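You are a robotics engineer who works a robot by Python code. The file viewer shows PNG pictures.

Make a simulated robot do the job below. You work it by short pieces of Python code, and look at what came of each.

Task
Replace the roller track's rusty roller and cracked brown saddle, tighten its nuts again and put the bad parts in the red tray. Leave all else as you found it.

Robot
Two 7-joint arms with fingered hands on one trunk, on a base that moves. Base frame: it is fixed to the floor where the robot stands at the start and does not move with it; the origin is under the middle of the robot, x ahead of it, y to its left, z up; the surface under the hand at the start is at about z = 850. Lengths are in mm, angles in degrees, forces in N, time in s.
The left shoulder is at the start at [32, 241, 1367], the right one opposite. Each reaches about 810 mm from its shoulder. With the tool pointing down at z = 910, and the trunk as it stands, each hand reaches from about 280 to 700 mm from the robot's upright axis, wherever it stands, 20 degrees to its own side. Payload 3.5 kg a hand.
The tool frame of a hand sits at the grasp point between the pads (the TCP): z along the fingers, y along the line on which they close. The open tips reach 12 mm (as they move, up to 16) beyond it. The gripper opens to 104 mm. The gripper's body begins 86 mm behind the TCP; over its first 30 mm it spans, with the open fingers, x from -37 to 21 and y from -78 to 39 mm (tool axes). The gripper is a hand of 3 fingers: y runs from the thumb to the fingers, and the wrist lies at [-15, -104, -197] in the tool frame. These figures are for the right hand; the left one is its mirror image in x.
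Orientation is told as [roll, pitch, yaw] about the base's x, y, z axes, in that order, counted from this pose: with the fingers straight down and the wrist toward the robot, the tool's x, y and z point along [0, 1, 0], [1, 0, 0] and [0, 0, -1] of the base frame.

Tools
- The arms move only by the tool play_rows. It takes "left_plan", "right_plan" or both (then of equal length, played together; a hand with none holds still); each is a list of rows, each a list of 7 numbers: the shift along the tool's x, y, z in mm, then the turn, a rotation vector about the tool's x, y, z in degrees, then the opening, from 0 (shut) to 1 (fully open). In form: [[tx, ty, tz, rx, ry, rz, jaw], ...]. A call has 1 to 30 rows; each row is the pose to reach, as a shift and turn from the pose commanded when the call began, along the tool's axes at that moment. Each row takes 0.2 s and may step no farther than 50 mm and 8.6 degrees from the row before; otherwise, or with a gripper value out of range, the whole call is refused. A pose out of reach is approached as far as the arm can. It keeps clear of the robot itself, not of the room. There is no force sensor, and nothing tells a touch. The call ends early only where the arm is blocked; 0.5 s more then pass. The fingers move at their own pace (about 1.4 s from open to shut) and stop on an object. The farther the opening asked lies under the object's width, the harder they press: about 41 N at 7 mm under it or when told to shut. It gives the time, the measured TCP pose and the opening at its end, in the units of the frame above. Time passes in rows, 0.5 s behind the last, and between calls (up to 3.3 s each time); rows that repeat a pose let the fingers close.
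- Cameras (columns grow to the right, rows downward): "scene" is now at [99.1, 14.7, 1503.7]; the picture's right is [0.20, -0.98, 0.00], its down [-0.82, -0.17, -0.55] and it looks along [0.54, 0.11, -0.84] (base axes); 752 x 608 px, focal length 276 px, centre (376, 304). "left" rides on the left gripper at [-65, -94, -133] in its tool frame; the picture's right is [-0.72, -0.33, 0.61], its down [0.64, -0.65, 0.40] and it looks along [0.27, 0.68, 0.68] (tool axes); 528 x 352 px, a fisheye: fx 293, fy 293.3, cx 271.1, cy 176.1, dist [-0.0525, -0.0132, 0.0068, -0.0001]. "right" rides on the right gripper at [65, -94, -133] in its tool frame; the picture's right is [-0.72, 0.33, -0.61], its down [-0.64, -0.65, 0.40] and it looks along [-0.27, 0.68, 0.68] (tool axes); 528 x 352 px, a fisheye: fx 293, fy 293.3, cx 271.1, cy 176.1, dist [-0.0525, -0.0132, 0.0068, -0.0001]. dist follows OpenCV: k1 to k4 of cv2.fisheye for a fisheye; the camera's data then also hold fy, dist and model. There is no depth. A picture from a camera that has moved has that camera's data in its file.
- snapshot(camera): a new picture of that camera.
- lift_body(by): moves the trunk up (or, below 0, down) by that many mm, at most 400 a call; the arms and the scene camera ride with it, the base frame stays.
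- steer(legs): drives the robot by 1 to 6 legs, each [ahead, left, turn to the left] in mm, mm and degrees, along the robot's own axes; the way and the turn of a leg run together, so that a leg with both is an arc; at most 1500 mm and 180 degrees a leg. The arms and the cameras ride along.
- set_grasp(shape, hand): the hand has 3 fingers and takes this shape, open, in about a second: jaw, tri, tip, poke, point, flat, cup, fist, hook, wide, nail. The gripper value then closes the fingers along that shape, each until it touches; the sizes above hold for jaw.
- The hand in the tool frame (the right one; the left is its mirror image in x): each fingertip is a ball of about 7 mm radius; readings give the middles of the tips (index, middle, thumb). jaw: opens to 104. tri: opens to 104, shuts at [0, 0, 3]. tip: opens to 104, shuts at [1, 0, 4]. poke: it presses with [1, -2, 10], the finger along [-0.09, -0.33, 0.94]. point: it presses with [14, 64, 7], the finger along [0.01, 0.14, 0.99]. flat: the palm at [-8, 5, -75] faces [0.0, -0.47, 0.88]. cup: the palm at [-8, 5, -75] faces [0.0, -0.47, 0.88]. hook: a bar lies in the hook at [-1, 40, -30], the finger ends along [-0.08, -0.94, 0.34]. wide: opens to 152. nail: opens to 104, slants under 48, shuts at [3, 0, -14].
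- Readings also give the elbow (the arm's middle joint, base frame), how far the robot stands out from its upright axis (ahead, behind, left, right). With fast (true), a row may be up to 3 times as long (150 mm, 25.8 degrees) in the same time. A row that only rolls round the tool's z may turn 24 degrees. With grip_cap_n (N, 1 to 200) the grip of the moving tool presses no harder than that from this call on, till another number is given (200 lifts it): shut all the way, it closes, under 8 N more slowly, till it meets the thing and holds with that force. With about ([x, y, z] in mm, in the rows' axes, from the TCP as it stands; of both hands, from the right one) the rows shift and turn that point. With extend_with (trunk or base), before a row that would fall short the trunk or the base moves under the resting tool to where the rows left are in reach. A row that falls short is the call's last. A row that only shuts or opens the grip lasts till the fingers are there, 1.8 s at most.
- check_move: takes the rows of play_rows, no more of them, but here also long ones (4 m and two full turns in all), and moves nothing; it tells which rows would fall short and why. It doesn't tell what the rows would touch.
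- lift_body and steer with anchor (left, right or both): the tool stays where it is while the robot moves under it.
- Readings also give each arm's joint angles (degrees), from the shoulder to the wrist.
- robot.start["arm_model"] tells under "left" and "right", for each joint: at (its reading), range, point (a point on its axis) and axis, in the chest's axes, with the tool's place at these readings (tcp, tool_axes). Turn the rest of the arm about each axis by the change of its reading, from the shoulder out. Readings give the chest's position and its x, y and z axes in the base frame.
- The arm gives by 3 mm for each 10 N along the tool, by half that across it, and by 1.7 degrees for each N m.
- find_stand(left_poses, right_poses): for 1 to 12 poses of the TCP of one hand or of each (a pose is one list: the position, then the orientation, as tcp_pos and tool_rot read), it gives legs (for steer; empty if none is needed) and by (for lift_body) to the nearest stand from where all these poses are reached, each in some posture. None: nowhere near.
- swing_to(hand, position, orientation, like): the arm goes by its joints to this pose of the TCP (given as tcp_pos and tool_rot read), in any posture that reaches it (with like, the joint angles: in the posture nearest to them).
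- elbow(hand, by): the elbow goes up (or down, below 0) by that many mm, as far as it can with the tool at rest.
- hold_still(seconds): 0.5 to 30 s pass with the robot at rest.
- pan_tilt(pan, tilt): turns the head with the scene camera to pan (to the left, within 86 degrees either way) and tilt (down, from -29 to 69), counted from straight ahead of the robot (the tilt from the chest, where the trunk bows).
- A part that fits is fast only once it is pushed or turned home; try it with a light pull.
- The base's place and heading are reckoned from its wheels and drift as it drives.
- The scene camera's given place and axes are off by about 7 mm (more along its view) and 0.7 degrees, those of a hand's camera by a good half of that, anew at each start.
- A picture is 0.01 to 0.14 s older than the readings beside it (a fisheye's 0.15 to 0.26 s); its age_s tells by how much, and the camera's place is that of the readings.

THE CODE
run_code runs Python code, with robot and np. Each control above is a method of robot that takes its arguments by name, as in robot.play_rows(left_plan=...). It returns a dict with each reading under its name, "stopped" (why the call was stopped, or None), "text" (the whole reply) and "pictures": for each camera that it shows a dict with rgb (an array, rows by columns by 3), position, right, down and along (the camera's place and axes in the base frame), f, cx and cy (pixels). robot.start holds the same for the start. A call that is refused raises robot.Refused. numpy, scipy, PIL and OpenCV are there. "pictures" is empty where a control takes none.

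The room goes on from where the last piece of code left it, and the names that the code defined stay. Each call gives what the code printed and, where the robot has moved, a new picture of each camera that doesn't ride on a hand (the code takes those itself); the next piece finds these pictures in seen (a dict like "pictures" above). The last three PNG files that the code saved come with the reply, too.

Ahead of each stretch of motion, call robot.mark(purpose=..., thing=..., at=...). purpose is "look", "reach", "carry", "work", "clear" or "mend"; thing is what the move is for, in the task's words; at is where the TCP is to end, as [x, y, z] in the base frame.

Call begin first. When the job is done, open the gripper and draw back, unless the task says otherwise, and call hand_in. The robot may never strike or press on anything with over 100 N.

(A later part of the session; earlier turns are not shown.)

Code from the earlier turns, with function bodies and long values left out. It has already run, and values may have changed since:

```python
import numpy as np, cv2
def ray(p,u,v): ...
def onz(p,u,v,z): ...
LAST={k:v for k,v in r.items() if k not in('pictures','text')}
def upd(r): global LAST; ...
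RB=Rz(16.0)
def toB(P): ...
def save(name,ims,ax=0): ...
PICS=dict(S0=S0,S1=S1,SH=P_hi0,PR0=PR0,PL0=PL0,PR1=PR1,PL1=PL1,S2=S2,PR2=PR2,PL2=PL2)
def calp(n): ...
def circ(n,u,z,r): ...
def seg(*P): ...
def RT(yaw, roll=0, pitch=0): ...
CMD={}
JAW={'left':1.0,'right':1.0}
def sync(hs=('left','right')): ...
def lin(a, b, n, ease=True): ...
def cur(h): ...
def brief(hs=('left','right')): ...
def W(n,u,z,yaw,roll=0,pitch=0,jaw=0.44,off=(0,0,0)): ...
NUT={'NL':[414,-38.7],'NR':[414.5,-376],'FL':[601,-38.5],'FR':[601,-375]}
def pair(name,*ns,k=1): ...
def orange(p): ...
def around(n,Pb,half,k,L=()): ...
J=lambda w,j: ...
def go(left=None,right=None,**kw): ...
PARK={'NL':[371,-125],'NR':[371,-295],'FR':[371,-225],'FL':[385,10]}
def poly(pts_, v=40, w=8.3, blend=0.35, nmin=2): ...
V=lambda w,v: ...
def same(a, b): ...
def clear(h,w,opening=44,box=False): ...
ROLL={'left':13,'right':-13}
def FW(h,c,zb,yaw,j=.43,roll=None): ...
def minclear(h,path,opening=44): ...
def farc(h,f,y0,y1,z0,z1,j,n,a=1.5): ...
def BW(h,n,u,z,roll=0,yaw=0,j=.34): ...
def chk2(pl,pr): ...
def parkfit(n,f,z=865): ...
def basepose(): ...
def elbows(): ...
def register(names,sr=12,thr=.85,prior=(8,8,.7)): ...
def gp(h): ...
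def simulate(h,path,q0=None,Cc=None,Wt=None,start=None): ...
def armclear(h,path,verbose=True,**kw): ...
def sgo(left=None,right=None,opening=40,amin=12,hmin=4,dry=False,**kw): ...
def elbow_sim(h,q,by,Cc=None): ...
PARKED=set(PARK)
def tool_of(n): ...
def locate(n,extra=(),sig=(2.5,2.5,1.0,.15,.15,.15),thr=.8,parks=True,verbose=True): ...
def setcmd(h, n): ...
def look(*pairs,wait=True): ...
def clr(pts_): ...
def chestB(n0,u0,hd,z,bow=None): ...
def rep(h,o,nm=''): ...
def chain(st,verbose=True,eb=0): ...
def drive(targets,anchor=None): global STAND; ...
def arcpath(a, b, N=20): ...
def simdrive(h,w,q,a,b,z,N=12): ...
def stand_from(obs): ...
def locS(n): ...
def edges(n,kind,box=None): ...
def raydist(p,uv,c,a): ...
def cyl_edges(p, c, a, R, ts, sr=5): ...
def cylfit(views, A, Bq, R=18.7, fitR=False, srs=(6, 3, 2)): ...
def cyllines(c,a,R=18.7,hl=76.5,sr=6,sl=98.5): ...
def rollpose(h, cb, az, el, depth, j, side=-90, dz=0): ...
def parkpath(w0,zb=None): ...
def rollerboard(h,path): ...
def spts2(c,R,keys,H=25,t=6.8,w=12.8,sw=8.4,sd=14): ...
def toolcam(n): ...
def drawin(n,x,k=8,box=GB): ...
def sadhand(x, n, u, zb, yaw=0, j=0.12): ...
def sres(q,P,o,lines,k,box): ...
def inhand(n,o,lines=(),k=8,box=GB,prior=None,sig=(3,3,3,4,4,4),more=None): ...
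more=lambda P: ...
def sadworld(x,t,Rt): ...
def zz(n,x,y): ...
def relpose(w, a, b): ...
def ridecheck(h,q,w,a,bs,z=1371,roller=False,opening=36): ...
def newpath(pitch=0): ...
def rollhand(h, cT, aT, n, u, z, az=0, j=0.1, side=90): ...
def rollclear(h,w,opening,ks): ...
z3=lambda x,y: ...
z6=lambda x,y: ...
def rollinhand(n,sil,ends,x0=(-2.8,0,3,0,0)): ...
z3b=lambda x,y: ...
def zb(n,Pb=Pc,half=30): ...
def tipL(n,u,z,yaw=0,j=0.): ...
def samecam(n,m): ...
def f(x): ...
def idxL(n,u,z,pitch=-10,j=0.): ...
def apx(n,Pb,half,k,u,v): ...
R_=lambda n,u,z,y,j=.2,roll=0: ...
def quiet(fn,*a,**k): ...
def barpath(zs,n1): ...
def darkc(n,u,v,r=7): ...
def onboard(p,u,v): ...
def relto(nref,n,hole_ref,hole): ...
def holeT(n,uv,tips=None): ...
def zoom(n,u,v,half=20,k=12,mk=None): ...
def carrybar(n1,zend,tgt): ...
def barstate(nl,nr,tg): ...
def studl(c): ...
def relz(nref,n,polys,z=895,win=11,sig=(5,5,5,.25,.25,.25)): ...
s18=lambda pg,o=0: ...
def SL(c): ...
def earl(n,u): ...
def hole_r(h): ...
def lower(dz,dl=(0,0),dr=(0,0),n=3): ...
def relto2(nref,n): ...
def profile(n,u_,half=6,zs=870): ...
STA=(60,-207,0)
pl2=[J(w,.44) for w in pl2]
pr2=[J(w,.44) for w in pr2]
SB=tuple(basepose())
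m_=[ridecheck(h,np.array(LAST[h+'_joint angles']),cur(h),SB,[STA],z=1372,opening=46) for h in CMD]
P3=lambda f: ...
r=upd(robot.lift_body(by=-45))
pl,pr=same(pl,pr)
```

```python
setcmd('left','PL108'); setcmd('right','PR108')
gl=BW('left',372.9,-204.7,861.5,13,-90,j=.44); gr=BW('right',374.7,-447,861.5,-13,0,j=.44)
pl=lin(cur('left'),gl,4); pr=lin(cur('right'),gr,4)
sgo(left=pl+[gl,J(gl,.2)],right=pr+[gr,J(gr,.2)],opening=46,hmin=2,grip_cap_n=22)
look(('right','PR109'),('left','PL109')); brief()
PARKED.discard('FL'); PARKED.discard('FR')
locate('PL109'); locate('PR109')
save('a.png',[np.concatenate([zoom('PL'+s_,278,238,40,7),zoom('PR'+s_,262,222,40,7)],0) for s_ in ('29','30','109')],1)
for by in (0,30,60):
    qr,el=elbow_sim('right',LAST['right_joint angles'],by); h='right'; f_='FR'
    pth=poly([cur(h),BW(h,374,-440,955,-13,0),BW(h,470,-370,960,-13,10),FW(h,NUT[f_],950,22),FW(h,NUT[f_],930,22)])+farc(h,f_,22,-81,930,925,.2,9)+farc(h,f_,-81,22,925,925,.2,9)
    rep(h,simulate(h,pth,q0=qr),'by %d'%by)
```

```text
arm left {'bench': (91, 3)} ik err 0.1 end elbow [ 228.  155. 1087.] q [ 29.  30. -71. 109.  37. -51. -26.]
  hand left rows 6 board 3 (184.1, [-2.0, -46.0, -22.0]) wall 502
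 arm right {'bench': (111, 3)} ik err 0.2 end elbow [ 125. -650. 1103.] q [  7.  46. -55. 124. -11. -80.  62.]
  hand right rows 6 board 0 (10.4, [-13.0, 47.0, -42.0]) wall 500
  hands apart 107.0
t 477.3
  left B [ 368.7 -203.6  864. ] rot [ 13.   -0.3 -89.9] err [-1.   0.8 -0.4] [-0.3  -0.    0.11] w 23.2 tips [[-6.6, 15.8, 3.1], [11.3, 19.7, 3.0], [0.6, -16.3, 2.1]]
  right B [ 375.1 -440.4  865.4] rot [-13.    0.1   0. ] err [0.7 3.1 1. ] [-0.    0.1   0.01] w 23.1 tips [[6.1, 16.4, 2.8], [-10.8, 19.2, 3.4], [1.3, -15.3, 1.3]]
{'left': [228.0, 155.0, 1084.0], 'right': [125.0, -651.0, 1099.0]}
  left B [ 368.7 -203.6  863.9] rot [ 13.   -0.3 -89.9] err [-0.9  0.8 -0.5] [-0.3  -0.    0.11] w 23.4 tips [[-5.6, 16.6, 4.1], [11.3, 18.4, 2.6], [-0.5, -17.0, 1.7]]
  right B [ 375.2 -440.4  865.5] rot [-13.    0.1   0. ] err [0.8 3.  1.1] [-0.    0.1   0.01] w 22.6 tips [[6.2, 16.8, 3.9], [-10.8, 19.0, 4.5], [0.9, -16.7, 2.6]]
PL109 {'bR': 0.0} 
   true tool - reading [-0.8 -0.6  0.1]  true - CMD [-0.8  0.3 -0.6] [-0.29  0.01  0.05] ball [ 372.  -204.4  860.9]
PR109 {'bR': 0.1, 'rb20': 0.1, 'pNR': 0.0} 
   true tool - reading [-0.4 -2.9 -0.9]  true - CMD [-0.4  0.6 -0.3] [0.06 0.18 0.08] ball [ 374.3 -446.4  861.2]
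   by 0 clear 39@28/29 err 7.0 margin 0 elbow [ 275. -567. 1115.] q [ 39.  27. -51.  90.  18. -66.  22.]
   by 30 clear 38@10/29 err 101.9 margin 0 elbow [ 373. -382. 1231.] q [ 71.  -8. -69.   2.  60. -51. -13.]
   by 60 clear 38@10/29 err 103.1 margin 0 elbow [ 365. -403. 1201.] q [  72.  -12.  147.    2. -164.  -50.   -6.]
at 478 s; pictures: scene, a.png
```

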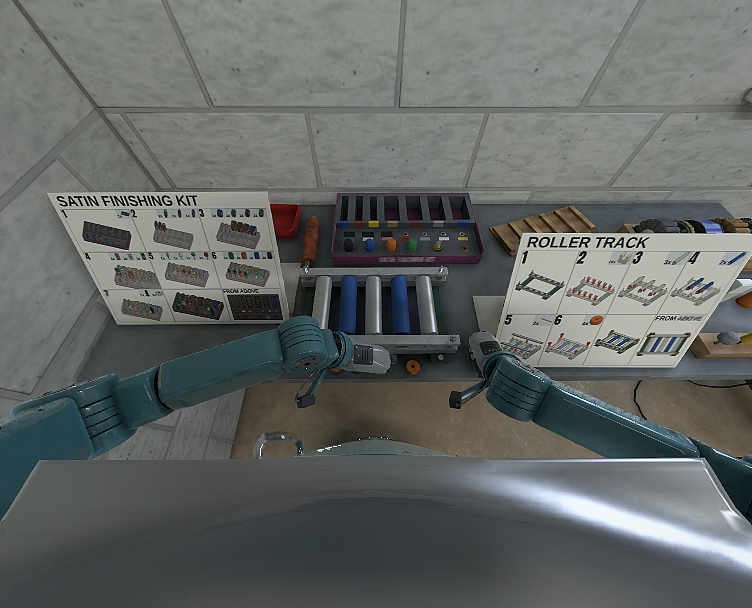

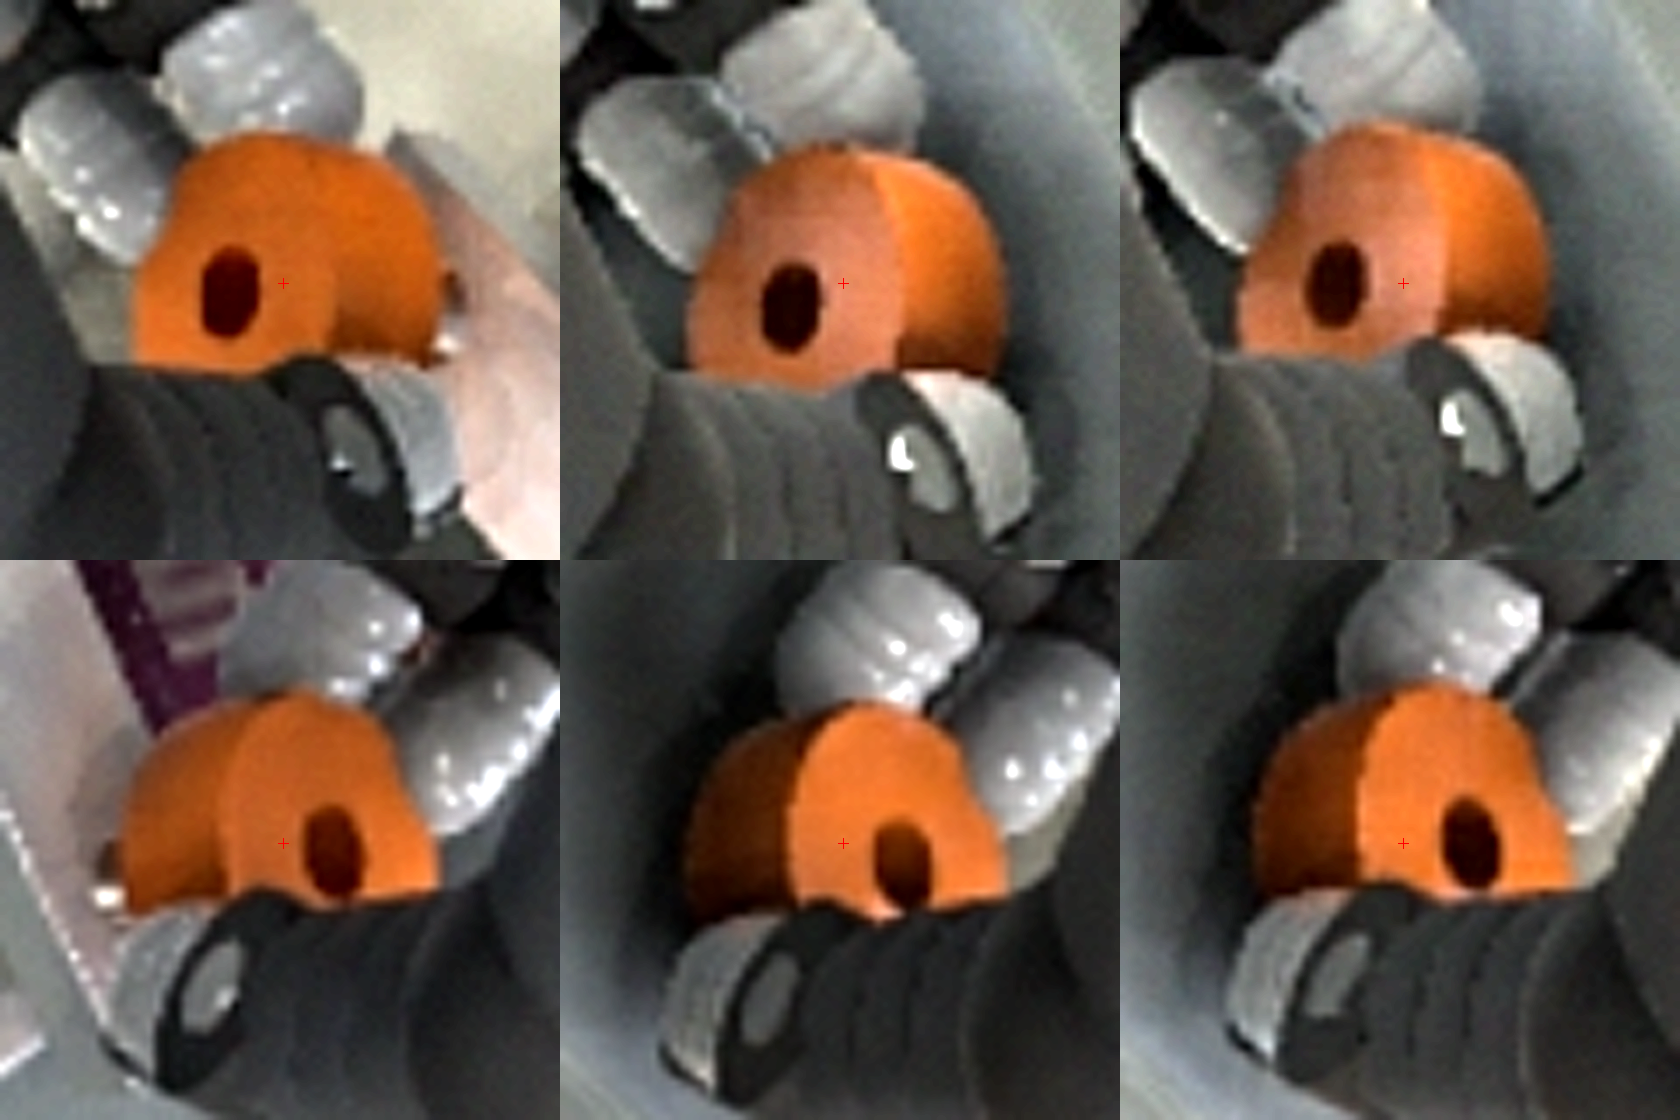

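```python
def nuthole(n,u,v,r=9):
    O=orange(PICS[n]).astype(float); Y,X=np.mgrid[:O.shape[0],:O.shape[1]]
    for it in range(6):
        rr=np.hypot((X-u)/.75,Y-v); bg=np.percentile(O[(rr>r)&(rr<r+2)],60); w=np.clip(.8*bg-O,0,.25*bg)*(rr<r); u,v=(w*X).sum()/w.sum(),(w*Y).sum()/w.sum()
    return np.array([u,v])
NT={}; NUV={}
for h,n_,uv in (('left','PL109',(268.3,238.2)),('right','PR109',(271.7,222))):
    uv=nuthole(n_,*uv,8); t_,Rt_=tool_of(n_); X=onz(calp(n_),*uv,865.2); NT[h]=Rt_.T@(X-t_); NUV[h]=uv; print(h,uv.round(1),toB(X).round(1),NT[h].round(1),'finger-based',holeT(n_,uv).round(1))
NW=lambda h,c,zt,yaw,j=.2,roll=None:W(c[0],c[1],zt,yaw,ROLL[h] if roll is None else roll,jaw=j,off=NT[h])
cl,cr=cur('left'),cur('right')
pl=poly([cl,V((cl[0]+RB@[-2,0,45],cl[1],.2),18),NW('left',(375,-200),958,-80),NW('left',(480,-90),965,10),NW('left',NUT['FL'],958,45),V(NW('left',NUT['FL'],944,50),10)])
pr=poly([cr,V((cr[0]+RB@[0,3,45],cr[1],.2),18),NW('right',(374,-430),958,0),NW('right',(470,-365),965,10),NW('right',NUT['FR'],958,20),V(NW('right',NUT['FR'],944,22),10)])
pl,pr=same(pl,pr)
robot.mark(purpose='carry',thing='nuts for the far bar',at=pl[-1][0].tolist())
sgo(left=pl,right=pr,opening=30,hmin=3)
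look(('right','PR110'),('left','PL110'))
for h,n_,f_ in (('left','PL110','FL'),('right','PR110','FR')):
    locate(n_); t_,Rt_=tool_of(n_); print('  nut top',toB(t_+Rt_@NT[h]).round(1),'stud',np.round(NUT[f_],1),'px',nuthole(n_,*NUV[h],8).round(1))
pair('a.png','PL110','PR110',k=1.8)
```

```text
left [268.5 238.1] [ 374.2 -206.7  865.2] [ 5.6  2.6 -0.1] finger-based [ 3.8  0.2 -3.4]
right [271.7 224.3] [ 375.2 -449.   865.2] [-6.2  1.1  0.3] finger-based [-5.8  0.6 -0.4]
 arm left {'bench': (98, 0)} ik err 0.2 end elbow [ 313.  -10. 1121.] q [  44.   -4.  -33.   61.  -21. -102.   69.]
  hand left rows 22 board 19 (16.0, [21.0, 18.0, -98.0]) wall 279
 arm right {'boardR': (46, 21), 'bench': (115, 0)} ik err 0.2 end elbow [ 279. -571. 1121.] q [ 41.  27. -51.  93.  19. -68.  23.]
  hand right rows 22 board 3 (7.0, [-11.0, 22.0, 4.0]) wall 285
  hands apart 56.0
t 482.7
  left B [603.  -46.7 944. ] rot [13.3  0.2 49.6] err [1.7 0.9 1.3] [ 0.04  0.36 -0.39] w 22.4 tips [[-5.8, 16.1, 4.0], [11.3, 18.4, 2.6], [-1.6, -19.6, 2.4]]
  right B [ 595.2 -372.2  942.2] rot [-12.9   0.   21.9] err [-0.8  1.1 -0.7] [ 0.09  0.04 -0.09] w 22.5 tips [[6.7, 17.5, 4.4], [-10.8, 19.0, 4.5], [1.2, -18.0, 3.4]]
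{'left': [319.0, 1.0, 1127.0], 'right': [278.0, -567.0, 1120.0]}
PL110 {'kgr': 0.0} 
   true tool - reading [-0.3 -0.8 -0.1]  true - CMD [1.3 0.3 0.1] [ 0.1   0.29 -0.4 ] ball [600.2 -44.9 939.8]
  nut top [600.1 -41.8 944.1] stud [598.8 -42.1] px [268.9 240.3]
PR110 no landmarks
  nut top [ 599.4 -377.5  943.8] stud [ 599.2 -378.5] px [270.7 226. ]
at 483 s; pictures: scene, a.png
```

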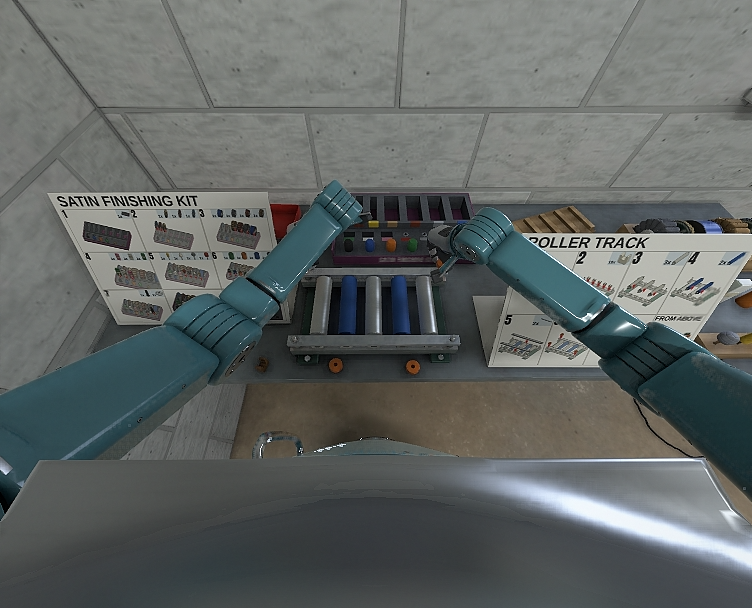

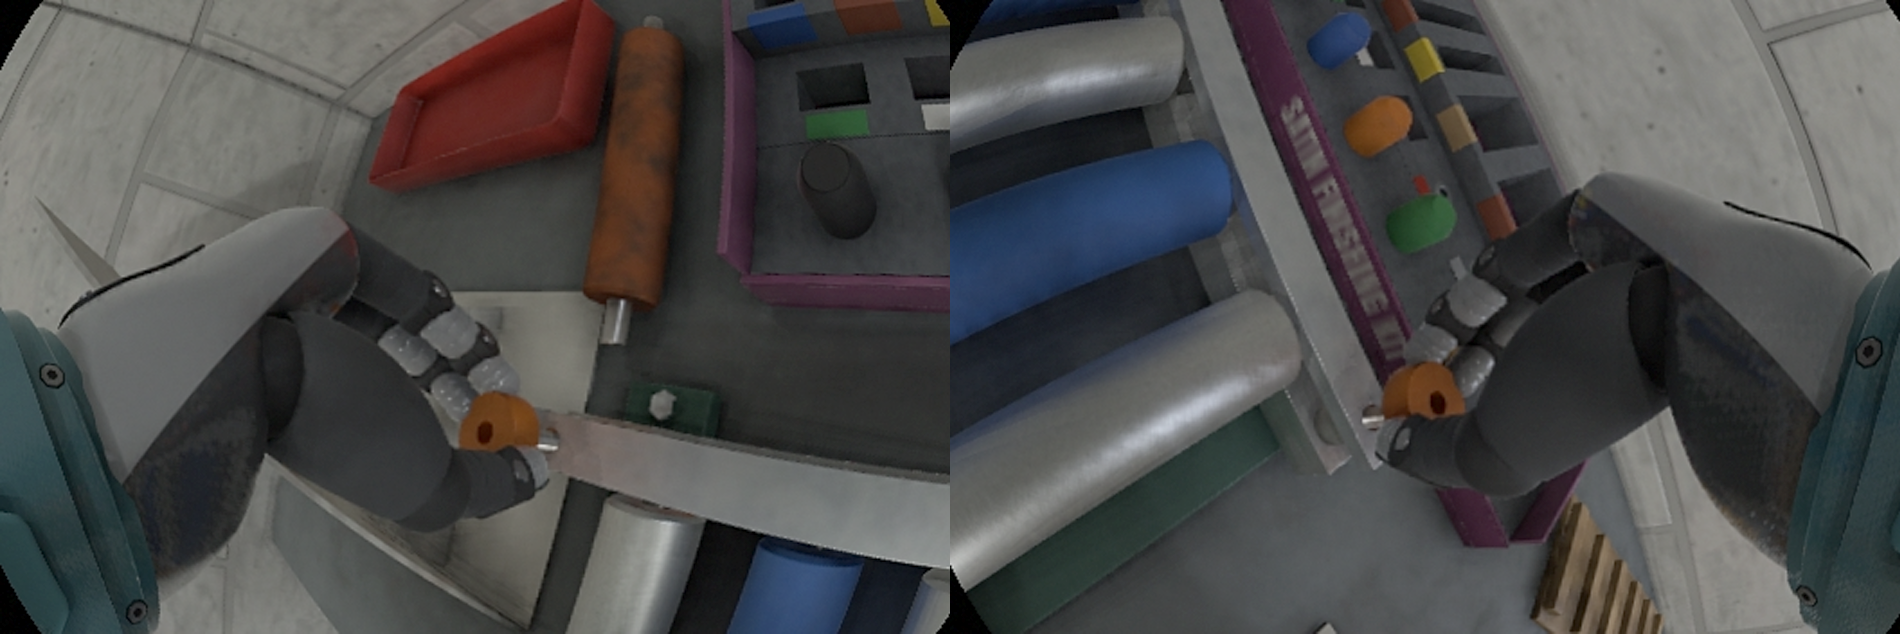

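```python
def nutaxis(n,uv,roll):
    h=PICS[n]['cam']; tp=np.array(PICS[n]['state'][h+'_fingertips']); ax=RT(0,roll).T@[0,0,1.]; e1=np.cross([0,1,0],ax); e1/=np.linalg.norm(e1); e2=np.cross(ax,e1)
    A=np.c_[tp@e1,tp@e2]; c=np.linalg.solve(2*(A[1:]-A[0]),(A[1:]**2).sum(1)-(A[0]**2).sum()); C=c[0]*e1+c[1]*e2; R=np.linalg.norm(A[0]-c)
    q=toolcam(n); d=ray(q,*uv); w0=q['position']-C; M=np.c_[d,-ax]; ts=np.linalg.lstsq(M,-w0,rcond=None)[0]; X=q['position']+d*ts[0]
    return X,np.linalg.norm(X-C-ax*ts[1]),R,(X-tp.mean(0))@ax
for n_,uv,rl in (('PL110',(268.9,240.3),13),('PL109',(268.5,238.1),13),('PL29',(270.5,239),13),('PL28',(270.5,239),13),('PL30',(270.5,241),13),('PR110',(270.7,226),-13),('PR109',(271.7,224.3),-13),('PR29',(269.2,223.3),-13),('PR28',(269.2,223.3),-13),('PR30',(270,225),-13)):
    uv=nuthole(n_,*uv,8); X,miss,R,dep=nutaxis(n_,uv,rl); t_,Rt_=tool_of(n_); print(n_,uv.round(1),X.round(1),'miss %.1f R %.1f depth %.1f'%(miss,R,dep),'world',toB(t_+Rt_@X).round(1))
def nutl(c): return [(circ(c[0],c[1],c[2],14.5),(255,0,0)),(circ(c[0],c[1],c[2]-14,14.5),(255,0,0)),(circ(c[0],c[1],c[2],3.8),(255,0,0))]
def stl(c): return [circ(c[0],c[1],926.5,3.5),circ(c[0],c[1],911.5,3.5),circ(c[0],c[1],911.5,5),seg((c[0],c[1],905),(c[0],c[1],950))]
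ims=[]
for h,n_,f_ in (('left','PL110','FL'),('right','PR110','FR')):
    t_,Rt_=tool_of(n_); X=nutaxis(n_,nuthole(n_,*NUV[h],8),ROLL[h])[0]; ims.append(around(n_,(*NUT[f_],928),40,11,stl(NUT[f_])+nutl(toB(t_+Rt_@X))))
save('a.png',ims,1)
save('b.png',[zoom('PL110',290,242,40,11),zoom('PR110',252,228,40,11)],1)
```

```text
PL110 [268.9 240.3] [ 5.6  0.7 -0.6] miss 0.7 R 19.1 depth 4.8 world [598.9 -43.3 944.6]
PL109 [268.5 238.1] [ 4.9  1.8 -1.3] miss 1.3 R 18.6 depth 4.7 world [ 373.3 -205.8  866.2]
PL29 [270.4 239.8] [5.1 1.  0.4] miss 1.9 R 19.6 depth 3.9 world [597.9 -41.  935.2]
PL28 [274.3 239.5] [3.5 0.9 2.5] miss 2.7 R 19.9 depth 2.1 world [597.7 -40.3 931.7]
PL30 [270.5 241.1] [5.3 0.1 0.2] miss 2.0 R 20.5 depth 4.2 world [ 372.5 -204.3  865.5]
PR110 [270.8 226.4] [-6.1 -0.6  0.3] miss 2.1 R 19.5 depth 4.9 world [ 597.8 -378.   943.9]
PR109 [271.8 224.8] [-6.2  0.6 -0. ] miss 0.9 R 18.8 depth 4.7 world [ 374.7 -448.9  865.5]
PR29 [269.2 234.4] [-8.8 -4.   3.1] miss 5.5 R 19.4 depth 1.9 world [ 596.1 -384.9  933.8]
PR28 [267.5 225.5] [-4.7 -0.4  1.8] miss 0.5 R 19.1 depth 2.5 world [ 598.3 -380.   931.8]
PR30 [271.3 232.3] [-8.7 -2.9  1.5] miss 4.2 R 19.3 depth 3.7 world [ 371.1 -449.6  865.1]
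at 483 s; pictures: a.png, b.png
```

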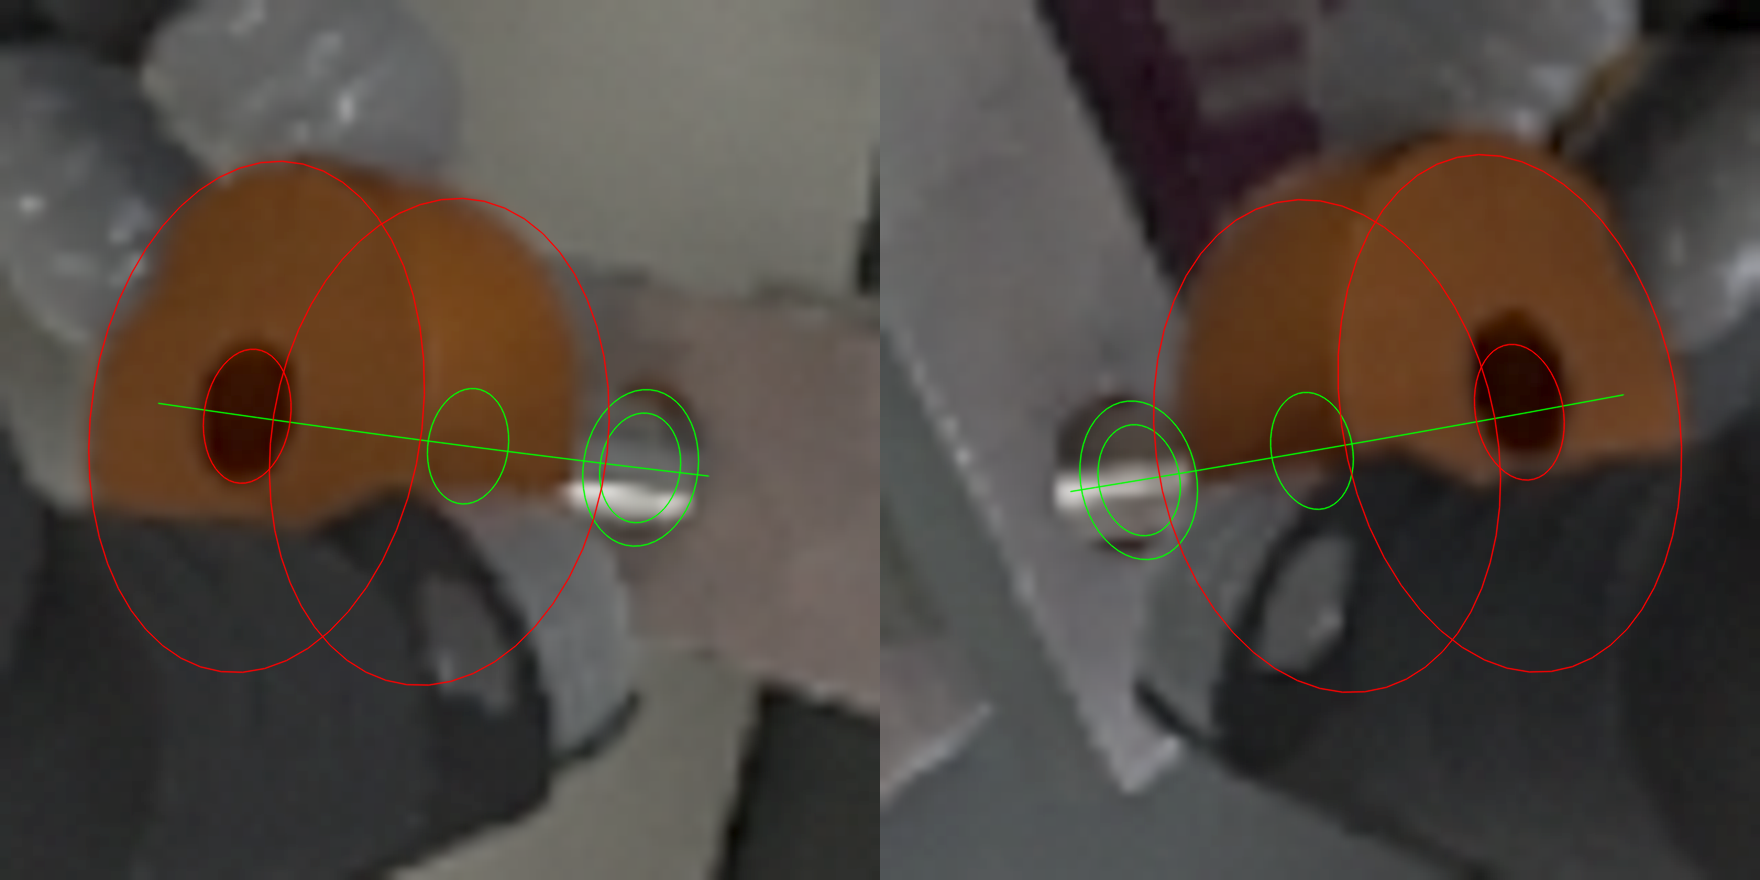

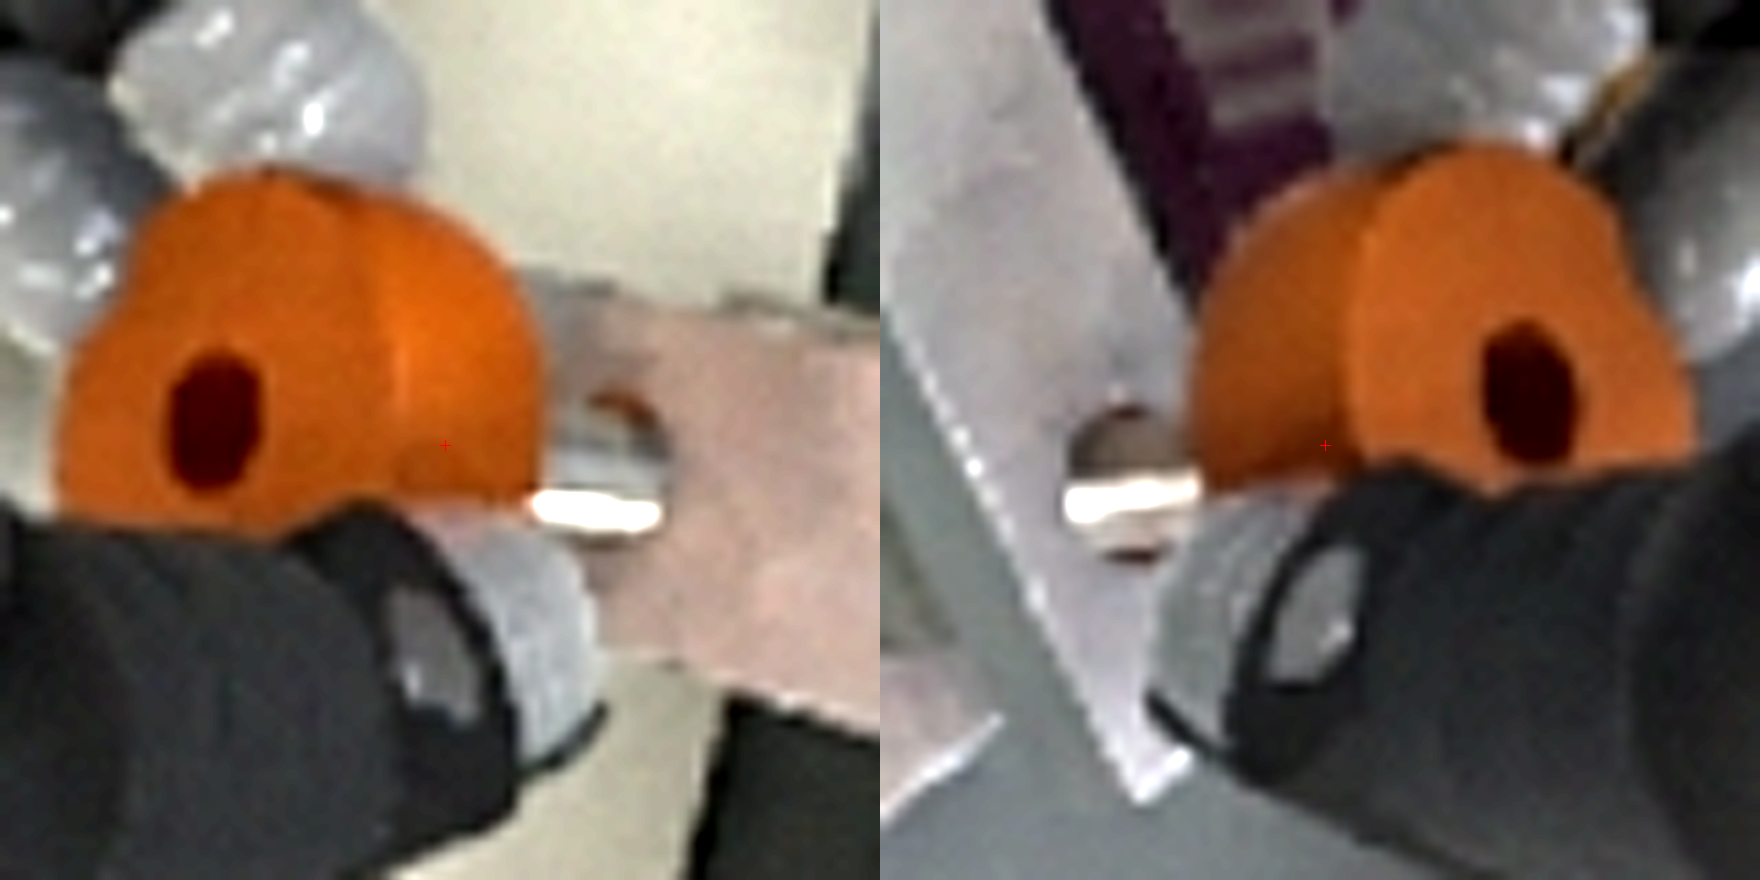

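```python
locate('PR110',extra=[('sb',(*NUT['FR'],911.5),apx('PR110',(*NUT['FR'],928),40,11,1117-880,470))],sig=(2.5,2.5,.6,.15,.15,.15))
X,miss,R_n,dep=nutaxis('PR110',(270.8,223.7),-13); t_,Rt_=tool_of('PR110'); print(X.round(1),miss,dep,toB(t_+Rt_@X).round(1))
NT['right']=X; NT['left']=np.array([5.7,.9,-.4])
relz('PR29','PR110',[s18([(1130,5),(1400,5),(1560,190),(1480,240),(1400,330),(1340,470),(1280,440),(1200,270)],950)],z=890)
t_,Rt_=tool_of('PR110'); t1,R1=tool_of('PR29'); X29=nutaxis('PR29',(269.3,223.3),-13)[0]; print('rel to PR29',toB(t_+Rt_@X).round(1),toB(t1+R1@X29).round(1))
X28=nutaxis('PR28',(267.5,224.5),-13)[0]; t1,R1=tool_of('PR28'); print(toB(t1+R1@X28).round(1))
print({h:toB(CMD[h][0]+CMD[h][1]@NT[h]).round(1) for h in CMD})
```

```text
PR110 {'sb': 0.0} 
   true tool - reading [ 1.1 -1.3  0.1]  true - CMD [ 1.3 -0.3 -0. ] [ 0.11 -0.02 -0.13] ball [ 598.8 -376.7  940. ]
[-5.1  0.5 -0.4] 0.4653454021214789 5.306396219088757 [ 599.5 -377.9  944.4]
PR110 91 med res 0.28 e [-1.74  1.21  0.31  0.09  0.36 -0.03] true-CMD [-0.2  0.4 -1.1]
rel to PR29 [ 598.  -377.2  943.3] [ 598.7 -378.7  935.3]
[ 598.5 -379.4  931.9]
{'left': array([597.6, -43.4, 944.4]), 'right': array([ 598.2, -377.6,  944.4])}
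at 483 s; pictures: none, as the robot has not moved
```

```python
pl,pr=lower((-7.5,-7.5),(-.3,.9),(-.1,-.8),n=2)
sgo(left=pl,right=pr,opening=30)
look(('right','PR111'),('left','PL111')); brief()
save('b.png',[zoom('PL111',285,242,40,11,[(268.9,240.1)]),zoom('PR111',256,228,40,11,[(270.8,223.7)])],1)
```

```text
arm left {'boardL': (117, 2)} ik err 0.0 end elbow [ 317.   -1. 1125.] q [  46.   -2.  -37.   60.  -16. -102.   73.]
  hand left rows 3 board 0 (16.2, [21.0, 18.0, -98.0]) wall 280
 arm right {'boardR': (43, 2)} ik err 0.0 end elbow [ 276. -568. 1118.] q [ 40.  27. -51.  92.  19. -67.  22.]
  hand right rows 3 board 2 (35.5, [-15.0, -104.0, -197.0]) wall 285
  hands apart 128.0
t 484.3
  left B [601.4 -44.8 935.4] rot [13.3  0.1 50.1] err [0.5 1.9 0.2] [0.12 0.29 0.11] w 22.6 tips [[-5.8, 16.1, 4.0], [11.2, 19.3, 3.5], [-1.0, -17.9, 3.4]]
  right B [ 596.8 -372.   934.9] rot [-12.9   0.   21.9] err [ 0.9  2.  -0.5] [ 0.09  0.04 -0.09] w 22.0 tips [[6.7, 17.5, 4.4], [-11.1, 18.2, 4.0], [1.2, -18.0, 3.4]]
{'left': [322.0, 6.0, 1127.0], 'right': [279.0, -568.0, 1116.0]}
  left B [601.7 -44.9 935.4] rot [13.3  0.1 50.1] err [0.8 1.8 0.2] [0.12 0.29 0.11] w 21.3 tips [[-5.8, 16.1, 4.0], [11.2, 19.3, 3.5], [-1.0, -17.9, 3.4]]
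  right B [ 596.8 -372.   934.9] rot [-12.9   0.   21.9] err [ 0.9  2.  -0.5] [ 0.09  0.04 -0.09] w 22.0 tips [[6.7, 17.5, 4.4], [-11.1, 18.2, 4.0], [1.2, -18.0, 3.4]]
at 485 s; pictures: scene, b.png
```

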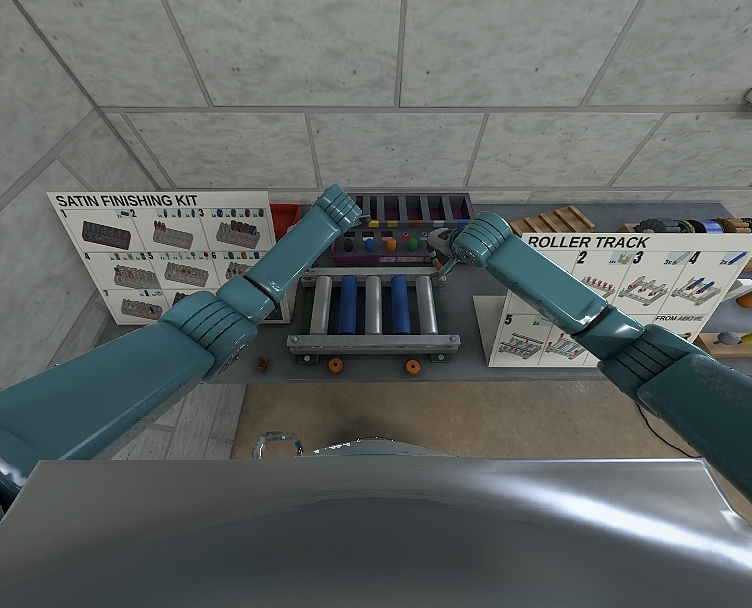

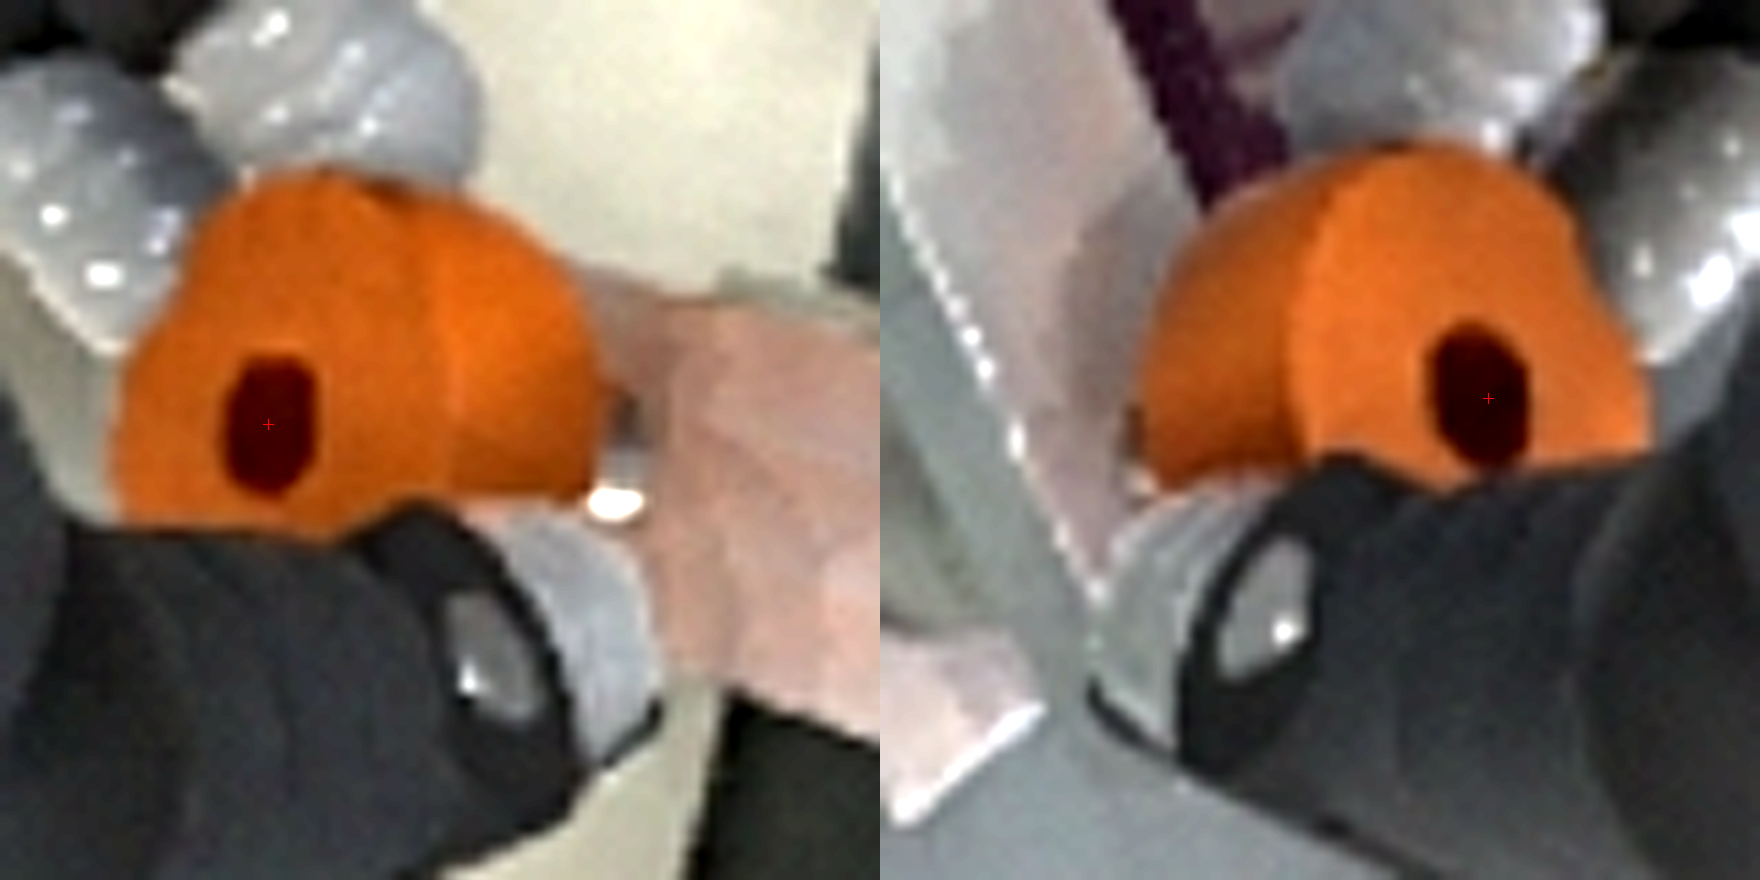

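```python
CC={h:toB(CMD[h][0]+CMD[h][1]@NT[h]) for h in CMD}; print(CC)
def ease(n,a=1.5):
    aa=a/n; return [((t*t/(2*aa) if t<aa else (t-aa/2 if t<1-aa else 1-aa-(1-t)**2/(2*aa)))/(1-aa)) for t in np.arange(1,n+1)/n]
robot.mark(purpose='work',thing='nuts of the far bar',at=NW('left',CC['left'],930,-27)[0].tolist())
pl=[NW('left',CC['left'],z,50) for z in (934,931.5,930.2)]; pr=[NW('right',CC['right'],z,22) for z in (934,931.5,930.2)]
go(left=pl,right=pr)
look(('right','PR112'),('left','PL112'),wait=False)
pl=[NW('left',CC['left'],930.2-.3*s_,50-77*s_) for s_ in ease(9)]; pr=[NW('right',CC['right'],930.2-.35*s_,22-96*s_) for s_ in ease(9)]
print(minclear('left',pl,30),minclear('right',pr,30)); armclear('left',pl); armclear('right',pr)
save('b.png',[zoom('PL112',285,242,40,11,[(268.9,240.1)]),zoom('PR112',256,228,40,11,[(270.8,223.7)])],1)
chk2(pl,pr)
```

```text
{'left': array([597.32193509, -42.49781492, 936.86018849]), 'right': array([ 598.1173615 , -378.36977365,  936.92476337])}
t 485.9
  left B [601.6 -46.  929.3] rot [13.2 -0.1 49.9] err [0.7 0.7 0.8] [ 0.21  0.09 -0.09] w 22.9 tips [[-6.3, 17.7, 4.6], [11.2, 19.3, 3.5], [-0.1, -17.0, 1.9]]
  right B [ 596.2 -371.8  931.3] rot [-13.   -0.2  21.9] err [0.4 2.3 2.6] [ 0.07 -0.19 -0.09] w 22.0 tips [[6.3, 17.2, 3.5], [-11.5, 19.1, 4.8], [1.2, -18.0, 3.4]]
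(8, (19.7, [-4.0, -48.0, -60.0])) (0, (42.0, [-15.0, -104.0, -197.0]))
 arm left {'boardL': (91, 8), 'bench': (112, 3)} ik err 0.0 end elbow [ 274.  155. 1115.] q [ 39.  29. -50.  92.  22. -64.  17.]
 arm right {'boardR': (46, 0), 'bench': (114, 3)} ik err 0.2 end elbow [ 352. -377. 1183.] q [  59.  -11.  -34.   29.  -13. -101.   94.]
every row is in reach
at 486 s; pictures: scene, b.png
```

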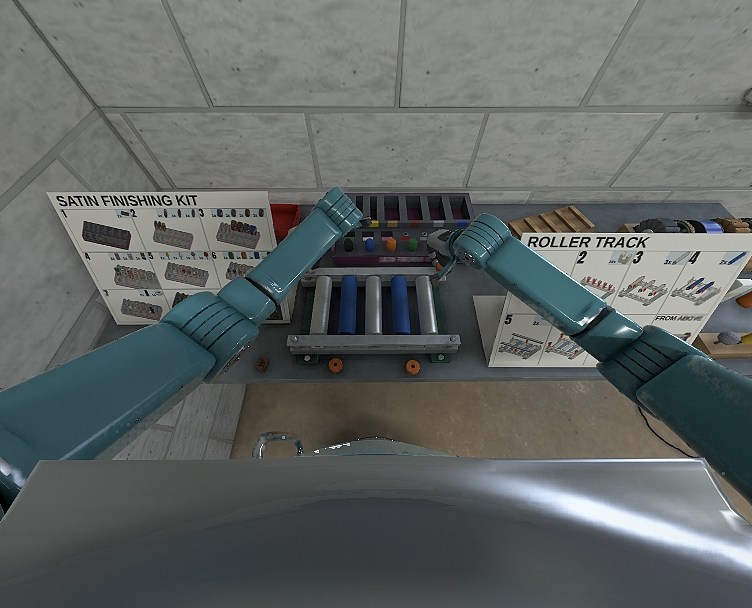

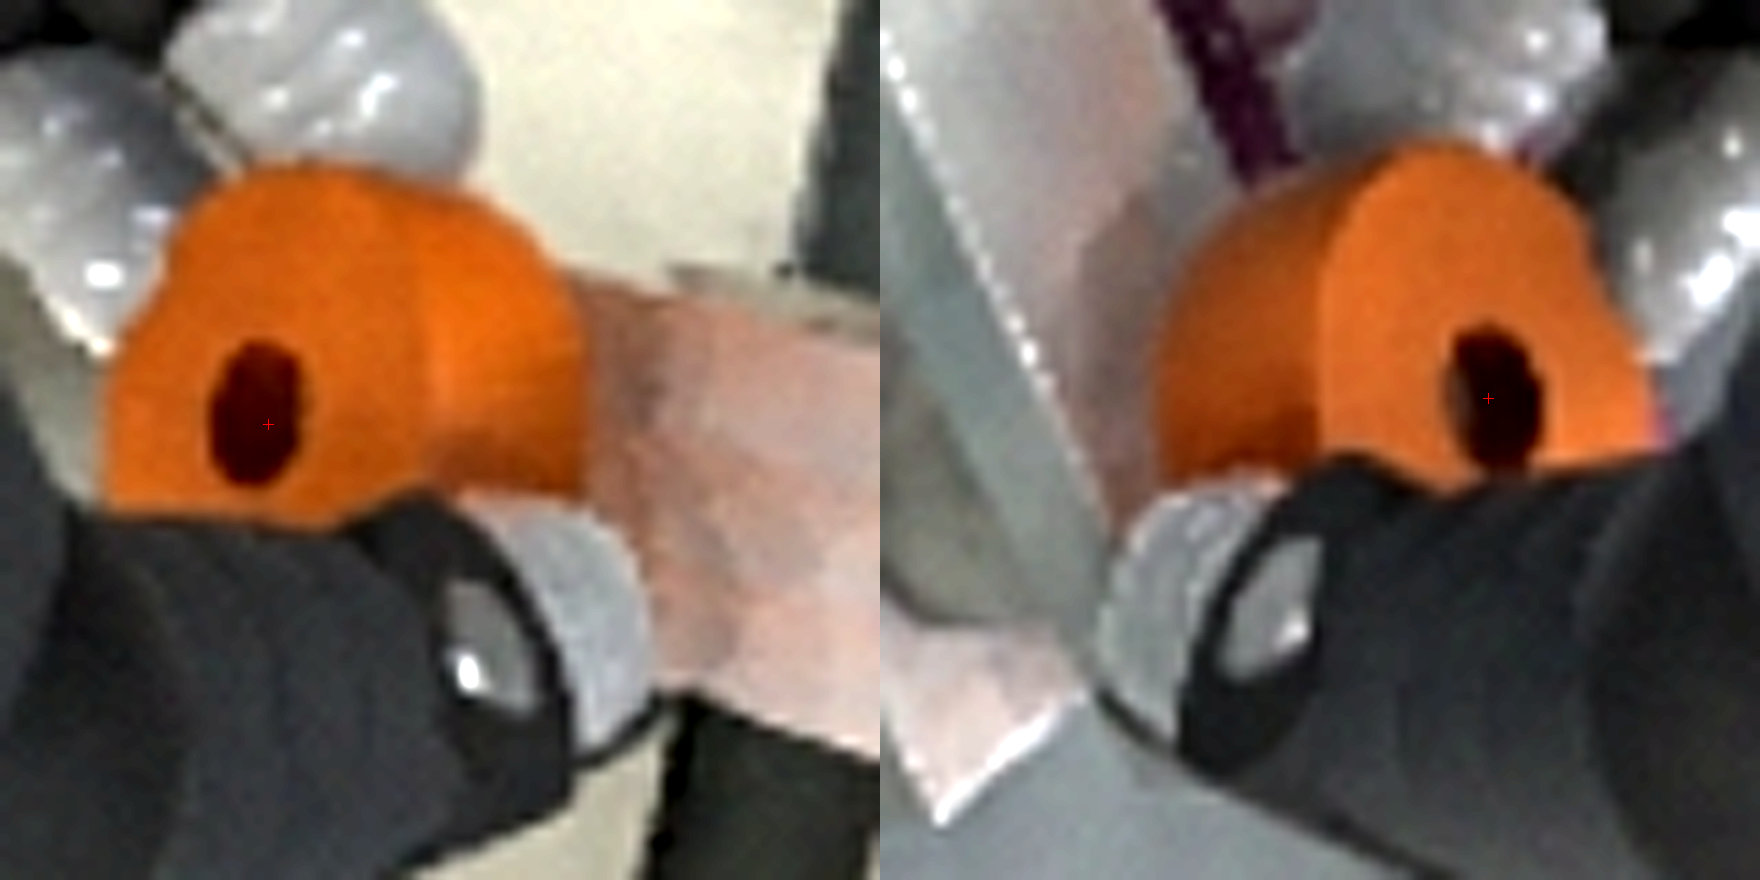

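```python
pl=[NW('left',CC['left'],929.6-.3*s_,50-77*s_) for s_ in ease(9)]; pr=[NW('right',CC['right'],930.5-.35*s_,22-96*s_) for s_ in ease(9)]
go(left=pl,right=pr,fast=True)
TURN={'FL':77,'FR':96,'NL':0,'NR':0}
look(('right','PR113'),('left','PL113')); brief(); print(elbows())
locate('PL113'); locate('PR113')
save('b.png',[zoom('PL113',285,242,40,11,[(268.9,240.1)]),zoom('PR113',256,228,40,11,[(270.8,223.7)])],1)
pair('a.png','PL113','PR113',k=1.8)
```

```text
t 488.3
  left B [594.  -46.2 929.7] rot [ 12.7  -0.  -27.1] err [-0.   0.7  2.1] [-0.27  0.14 -0.09] w 21.2 tips [[-6.3, 16.3, 4.0], [11.2, 19.3, 3.5], [-0.9, -17.4, 3.2]]
  right B [ 602.9 -373.5  929.2] rot [-13.1   0.2 -74.1] err [0.2 3.  0.6] [ 0.16  0.15 -0.09] w 21.0 tips [[6.3, 17.2, 3.5], [-11.5, 19.1, 4.8], [1.2, -16.9, 3.9]]
  left B [593.7 -46.  929.4] rot [ 12.7   0.1 -27. ] err [-0.4  0.9  1.8] [-0.22  0.23  0.01] w 22.0 tips [[-6.3, 16.3, 4.0], [11.5, 19.4, 3.2], [-1.3, -16.9, 3.1]]
  right B [ 603.  -373.6  929.2] rot [-13.    0.1 -74.1] err [0.3 2.9 0.6] [ 0.1   0.03 -0.09] w 21.0 tips [[6.3, 17.2, 3.5], [-11.5, 19.1, 4.8], [0.8, -18.0, 3.0]]
{'left': [278.0, 157.0, 1117.0], 'right': [357.0, -377.0, 1194.0]}
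PL113 {'kp': 2.3, 'kw2': 1.4} 
   true tool - reading [ 2.1 -4.5 -1. ]  true - CMD [ 2.4 -3.3  0.3] [-0.26  0.33  0.1 ] ball [598.2 -47.5 924.9]
PR113 {'kw': 0.1, 'kg': 0.1} 
   true tool - reading [-0.  -2.1 -0.2]  true - CMD [0.7 0.  0.8] [ 0.07  0.03 -0.13] ball [ 600.  -377.8  926.6]
at 489 s; pictures: scene, b.png, a.png
```

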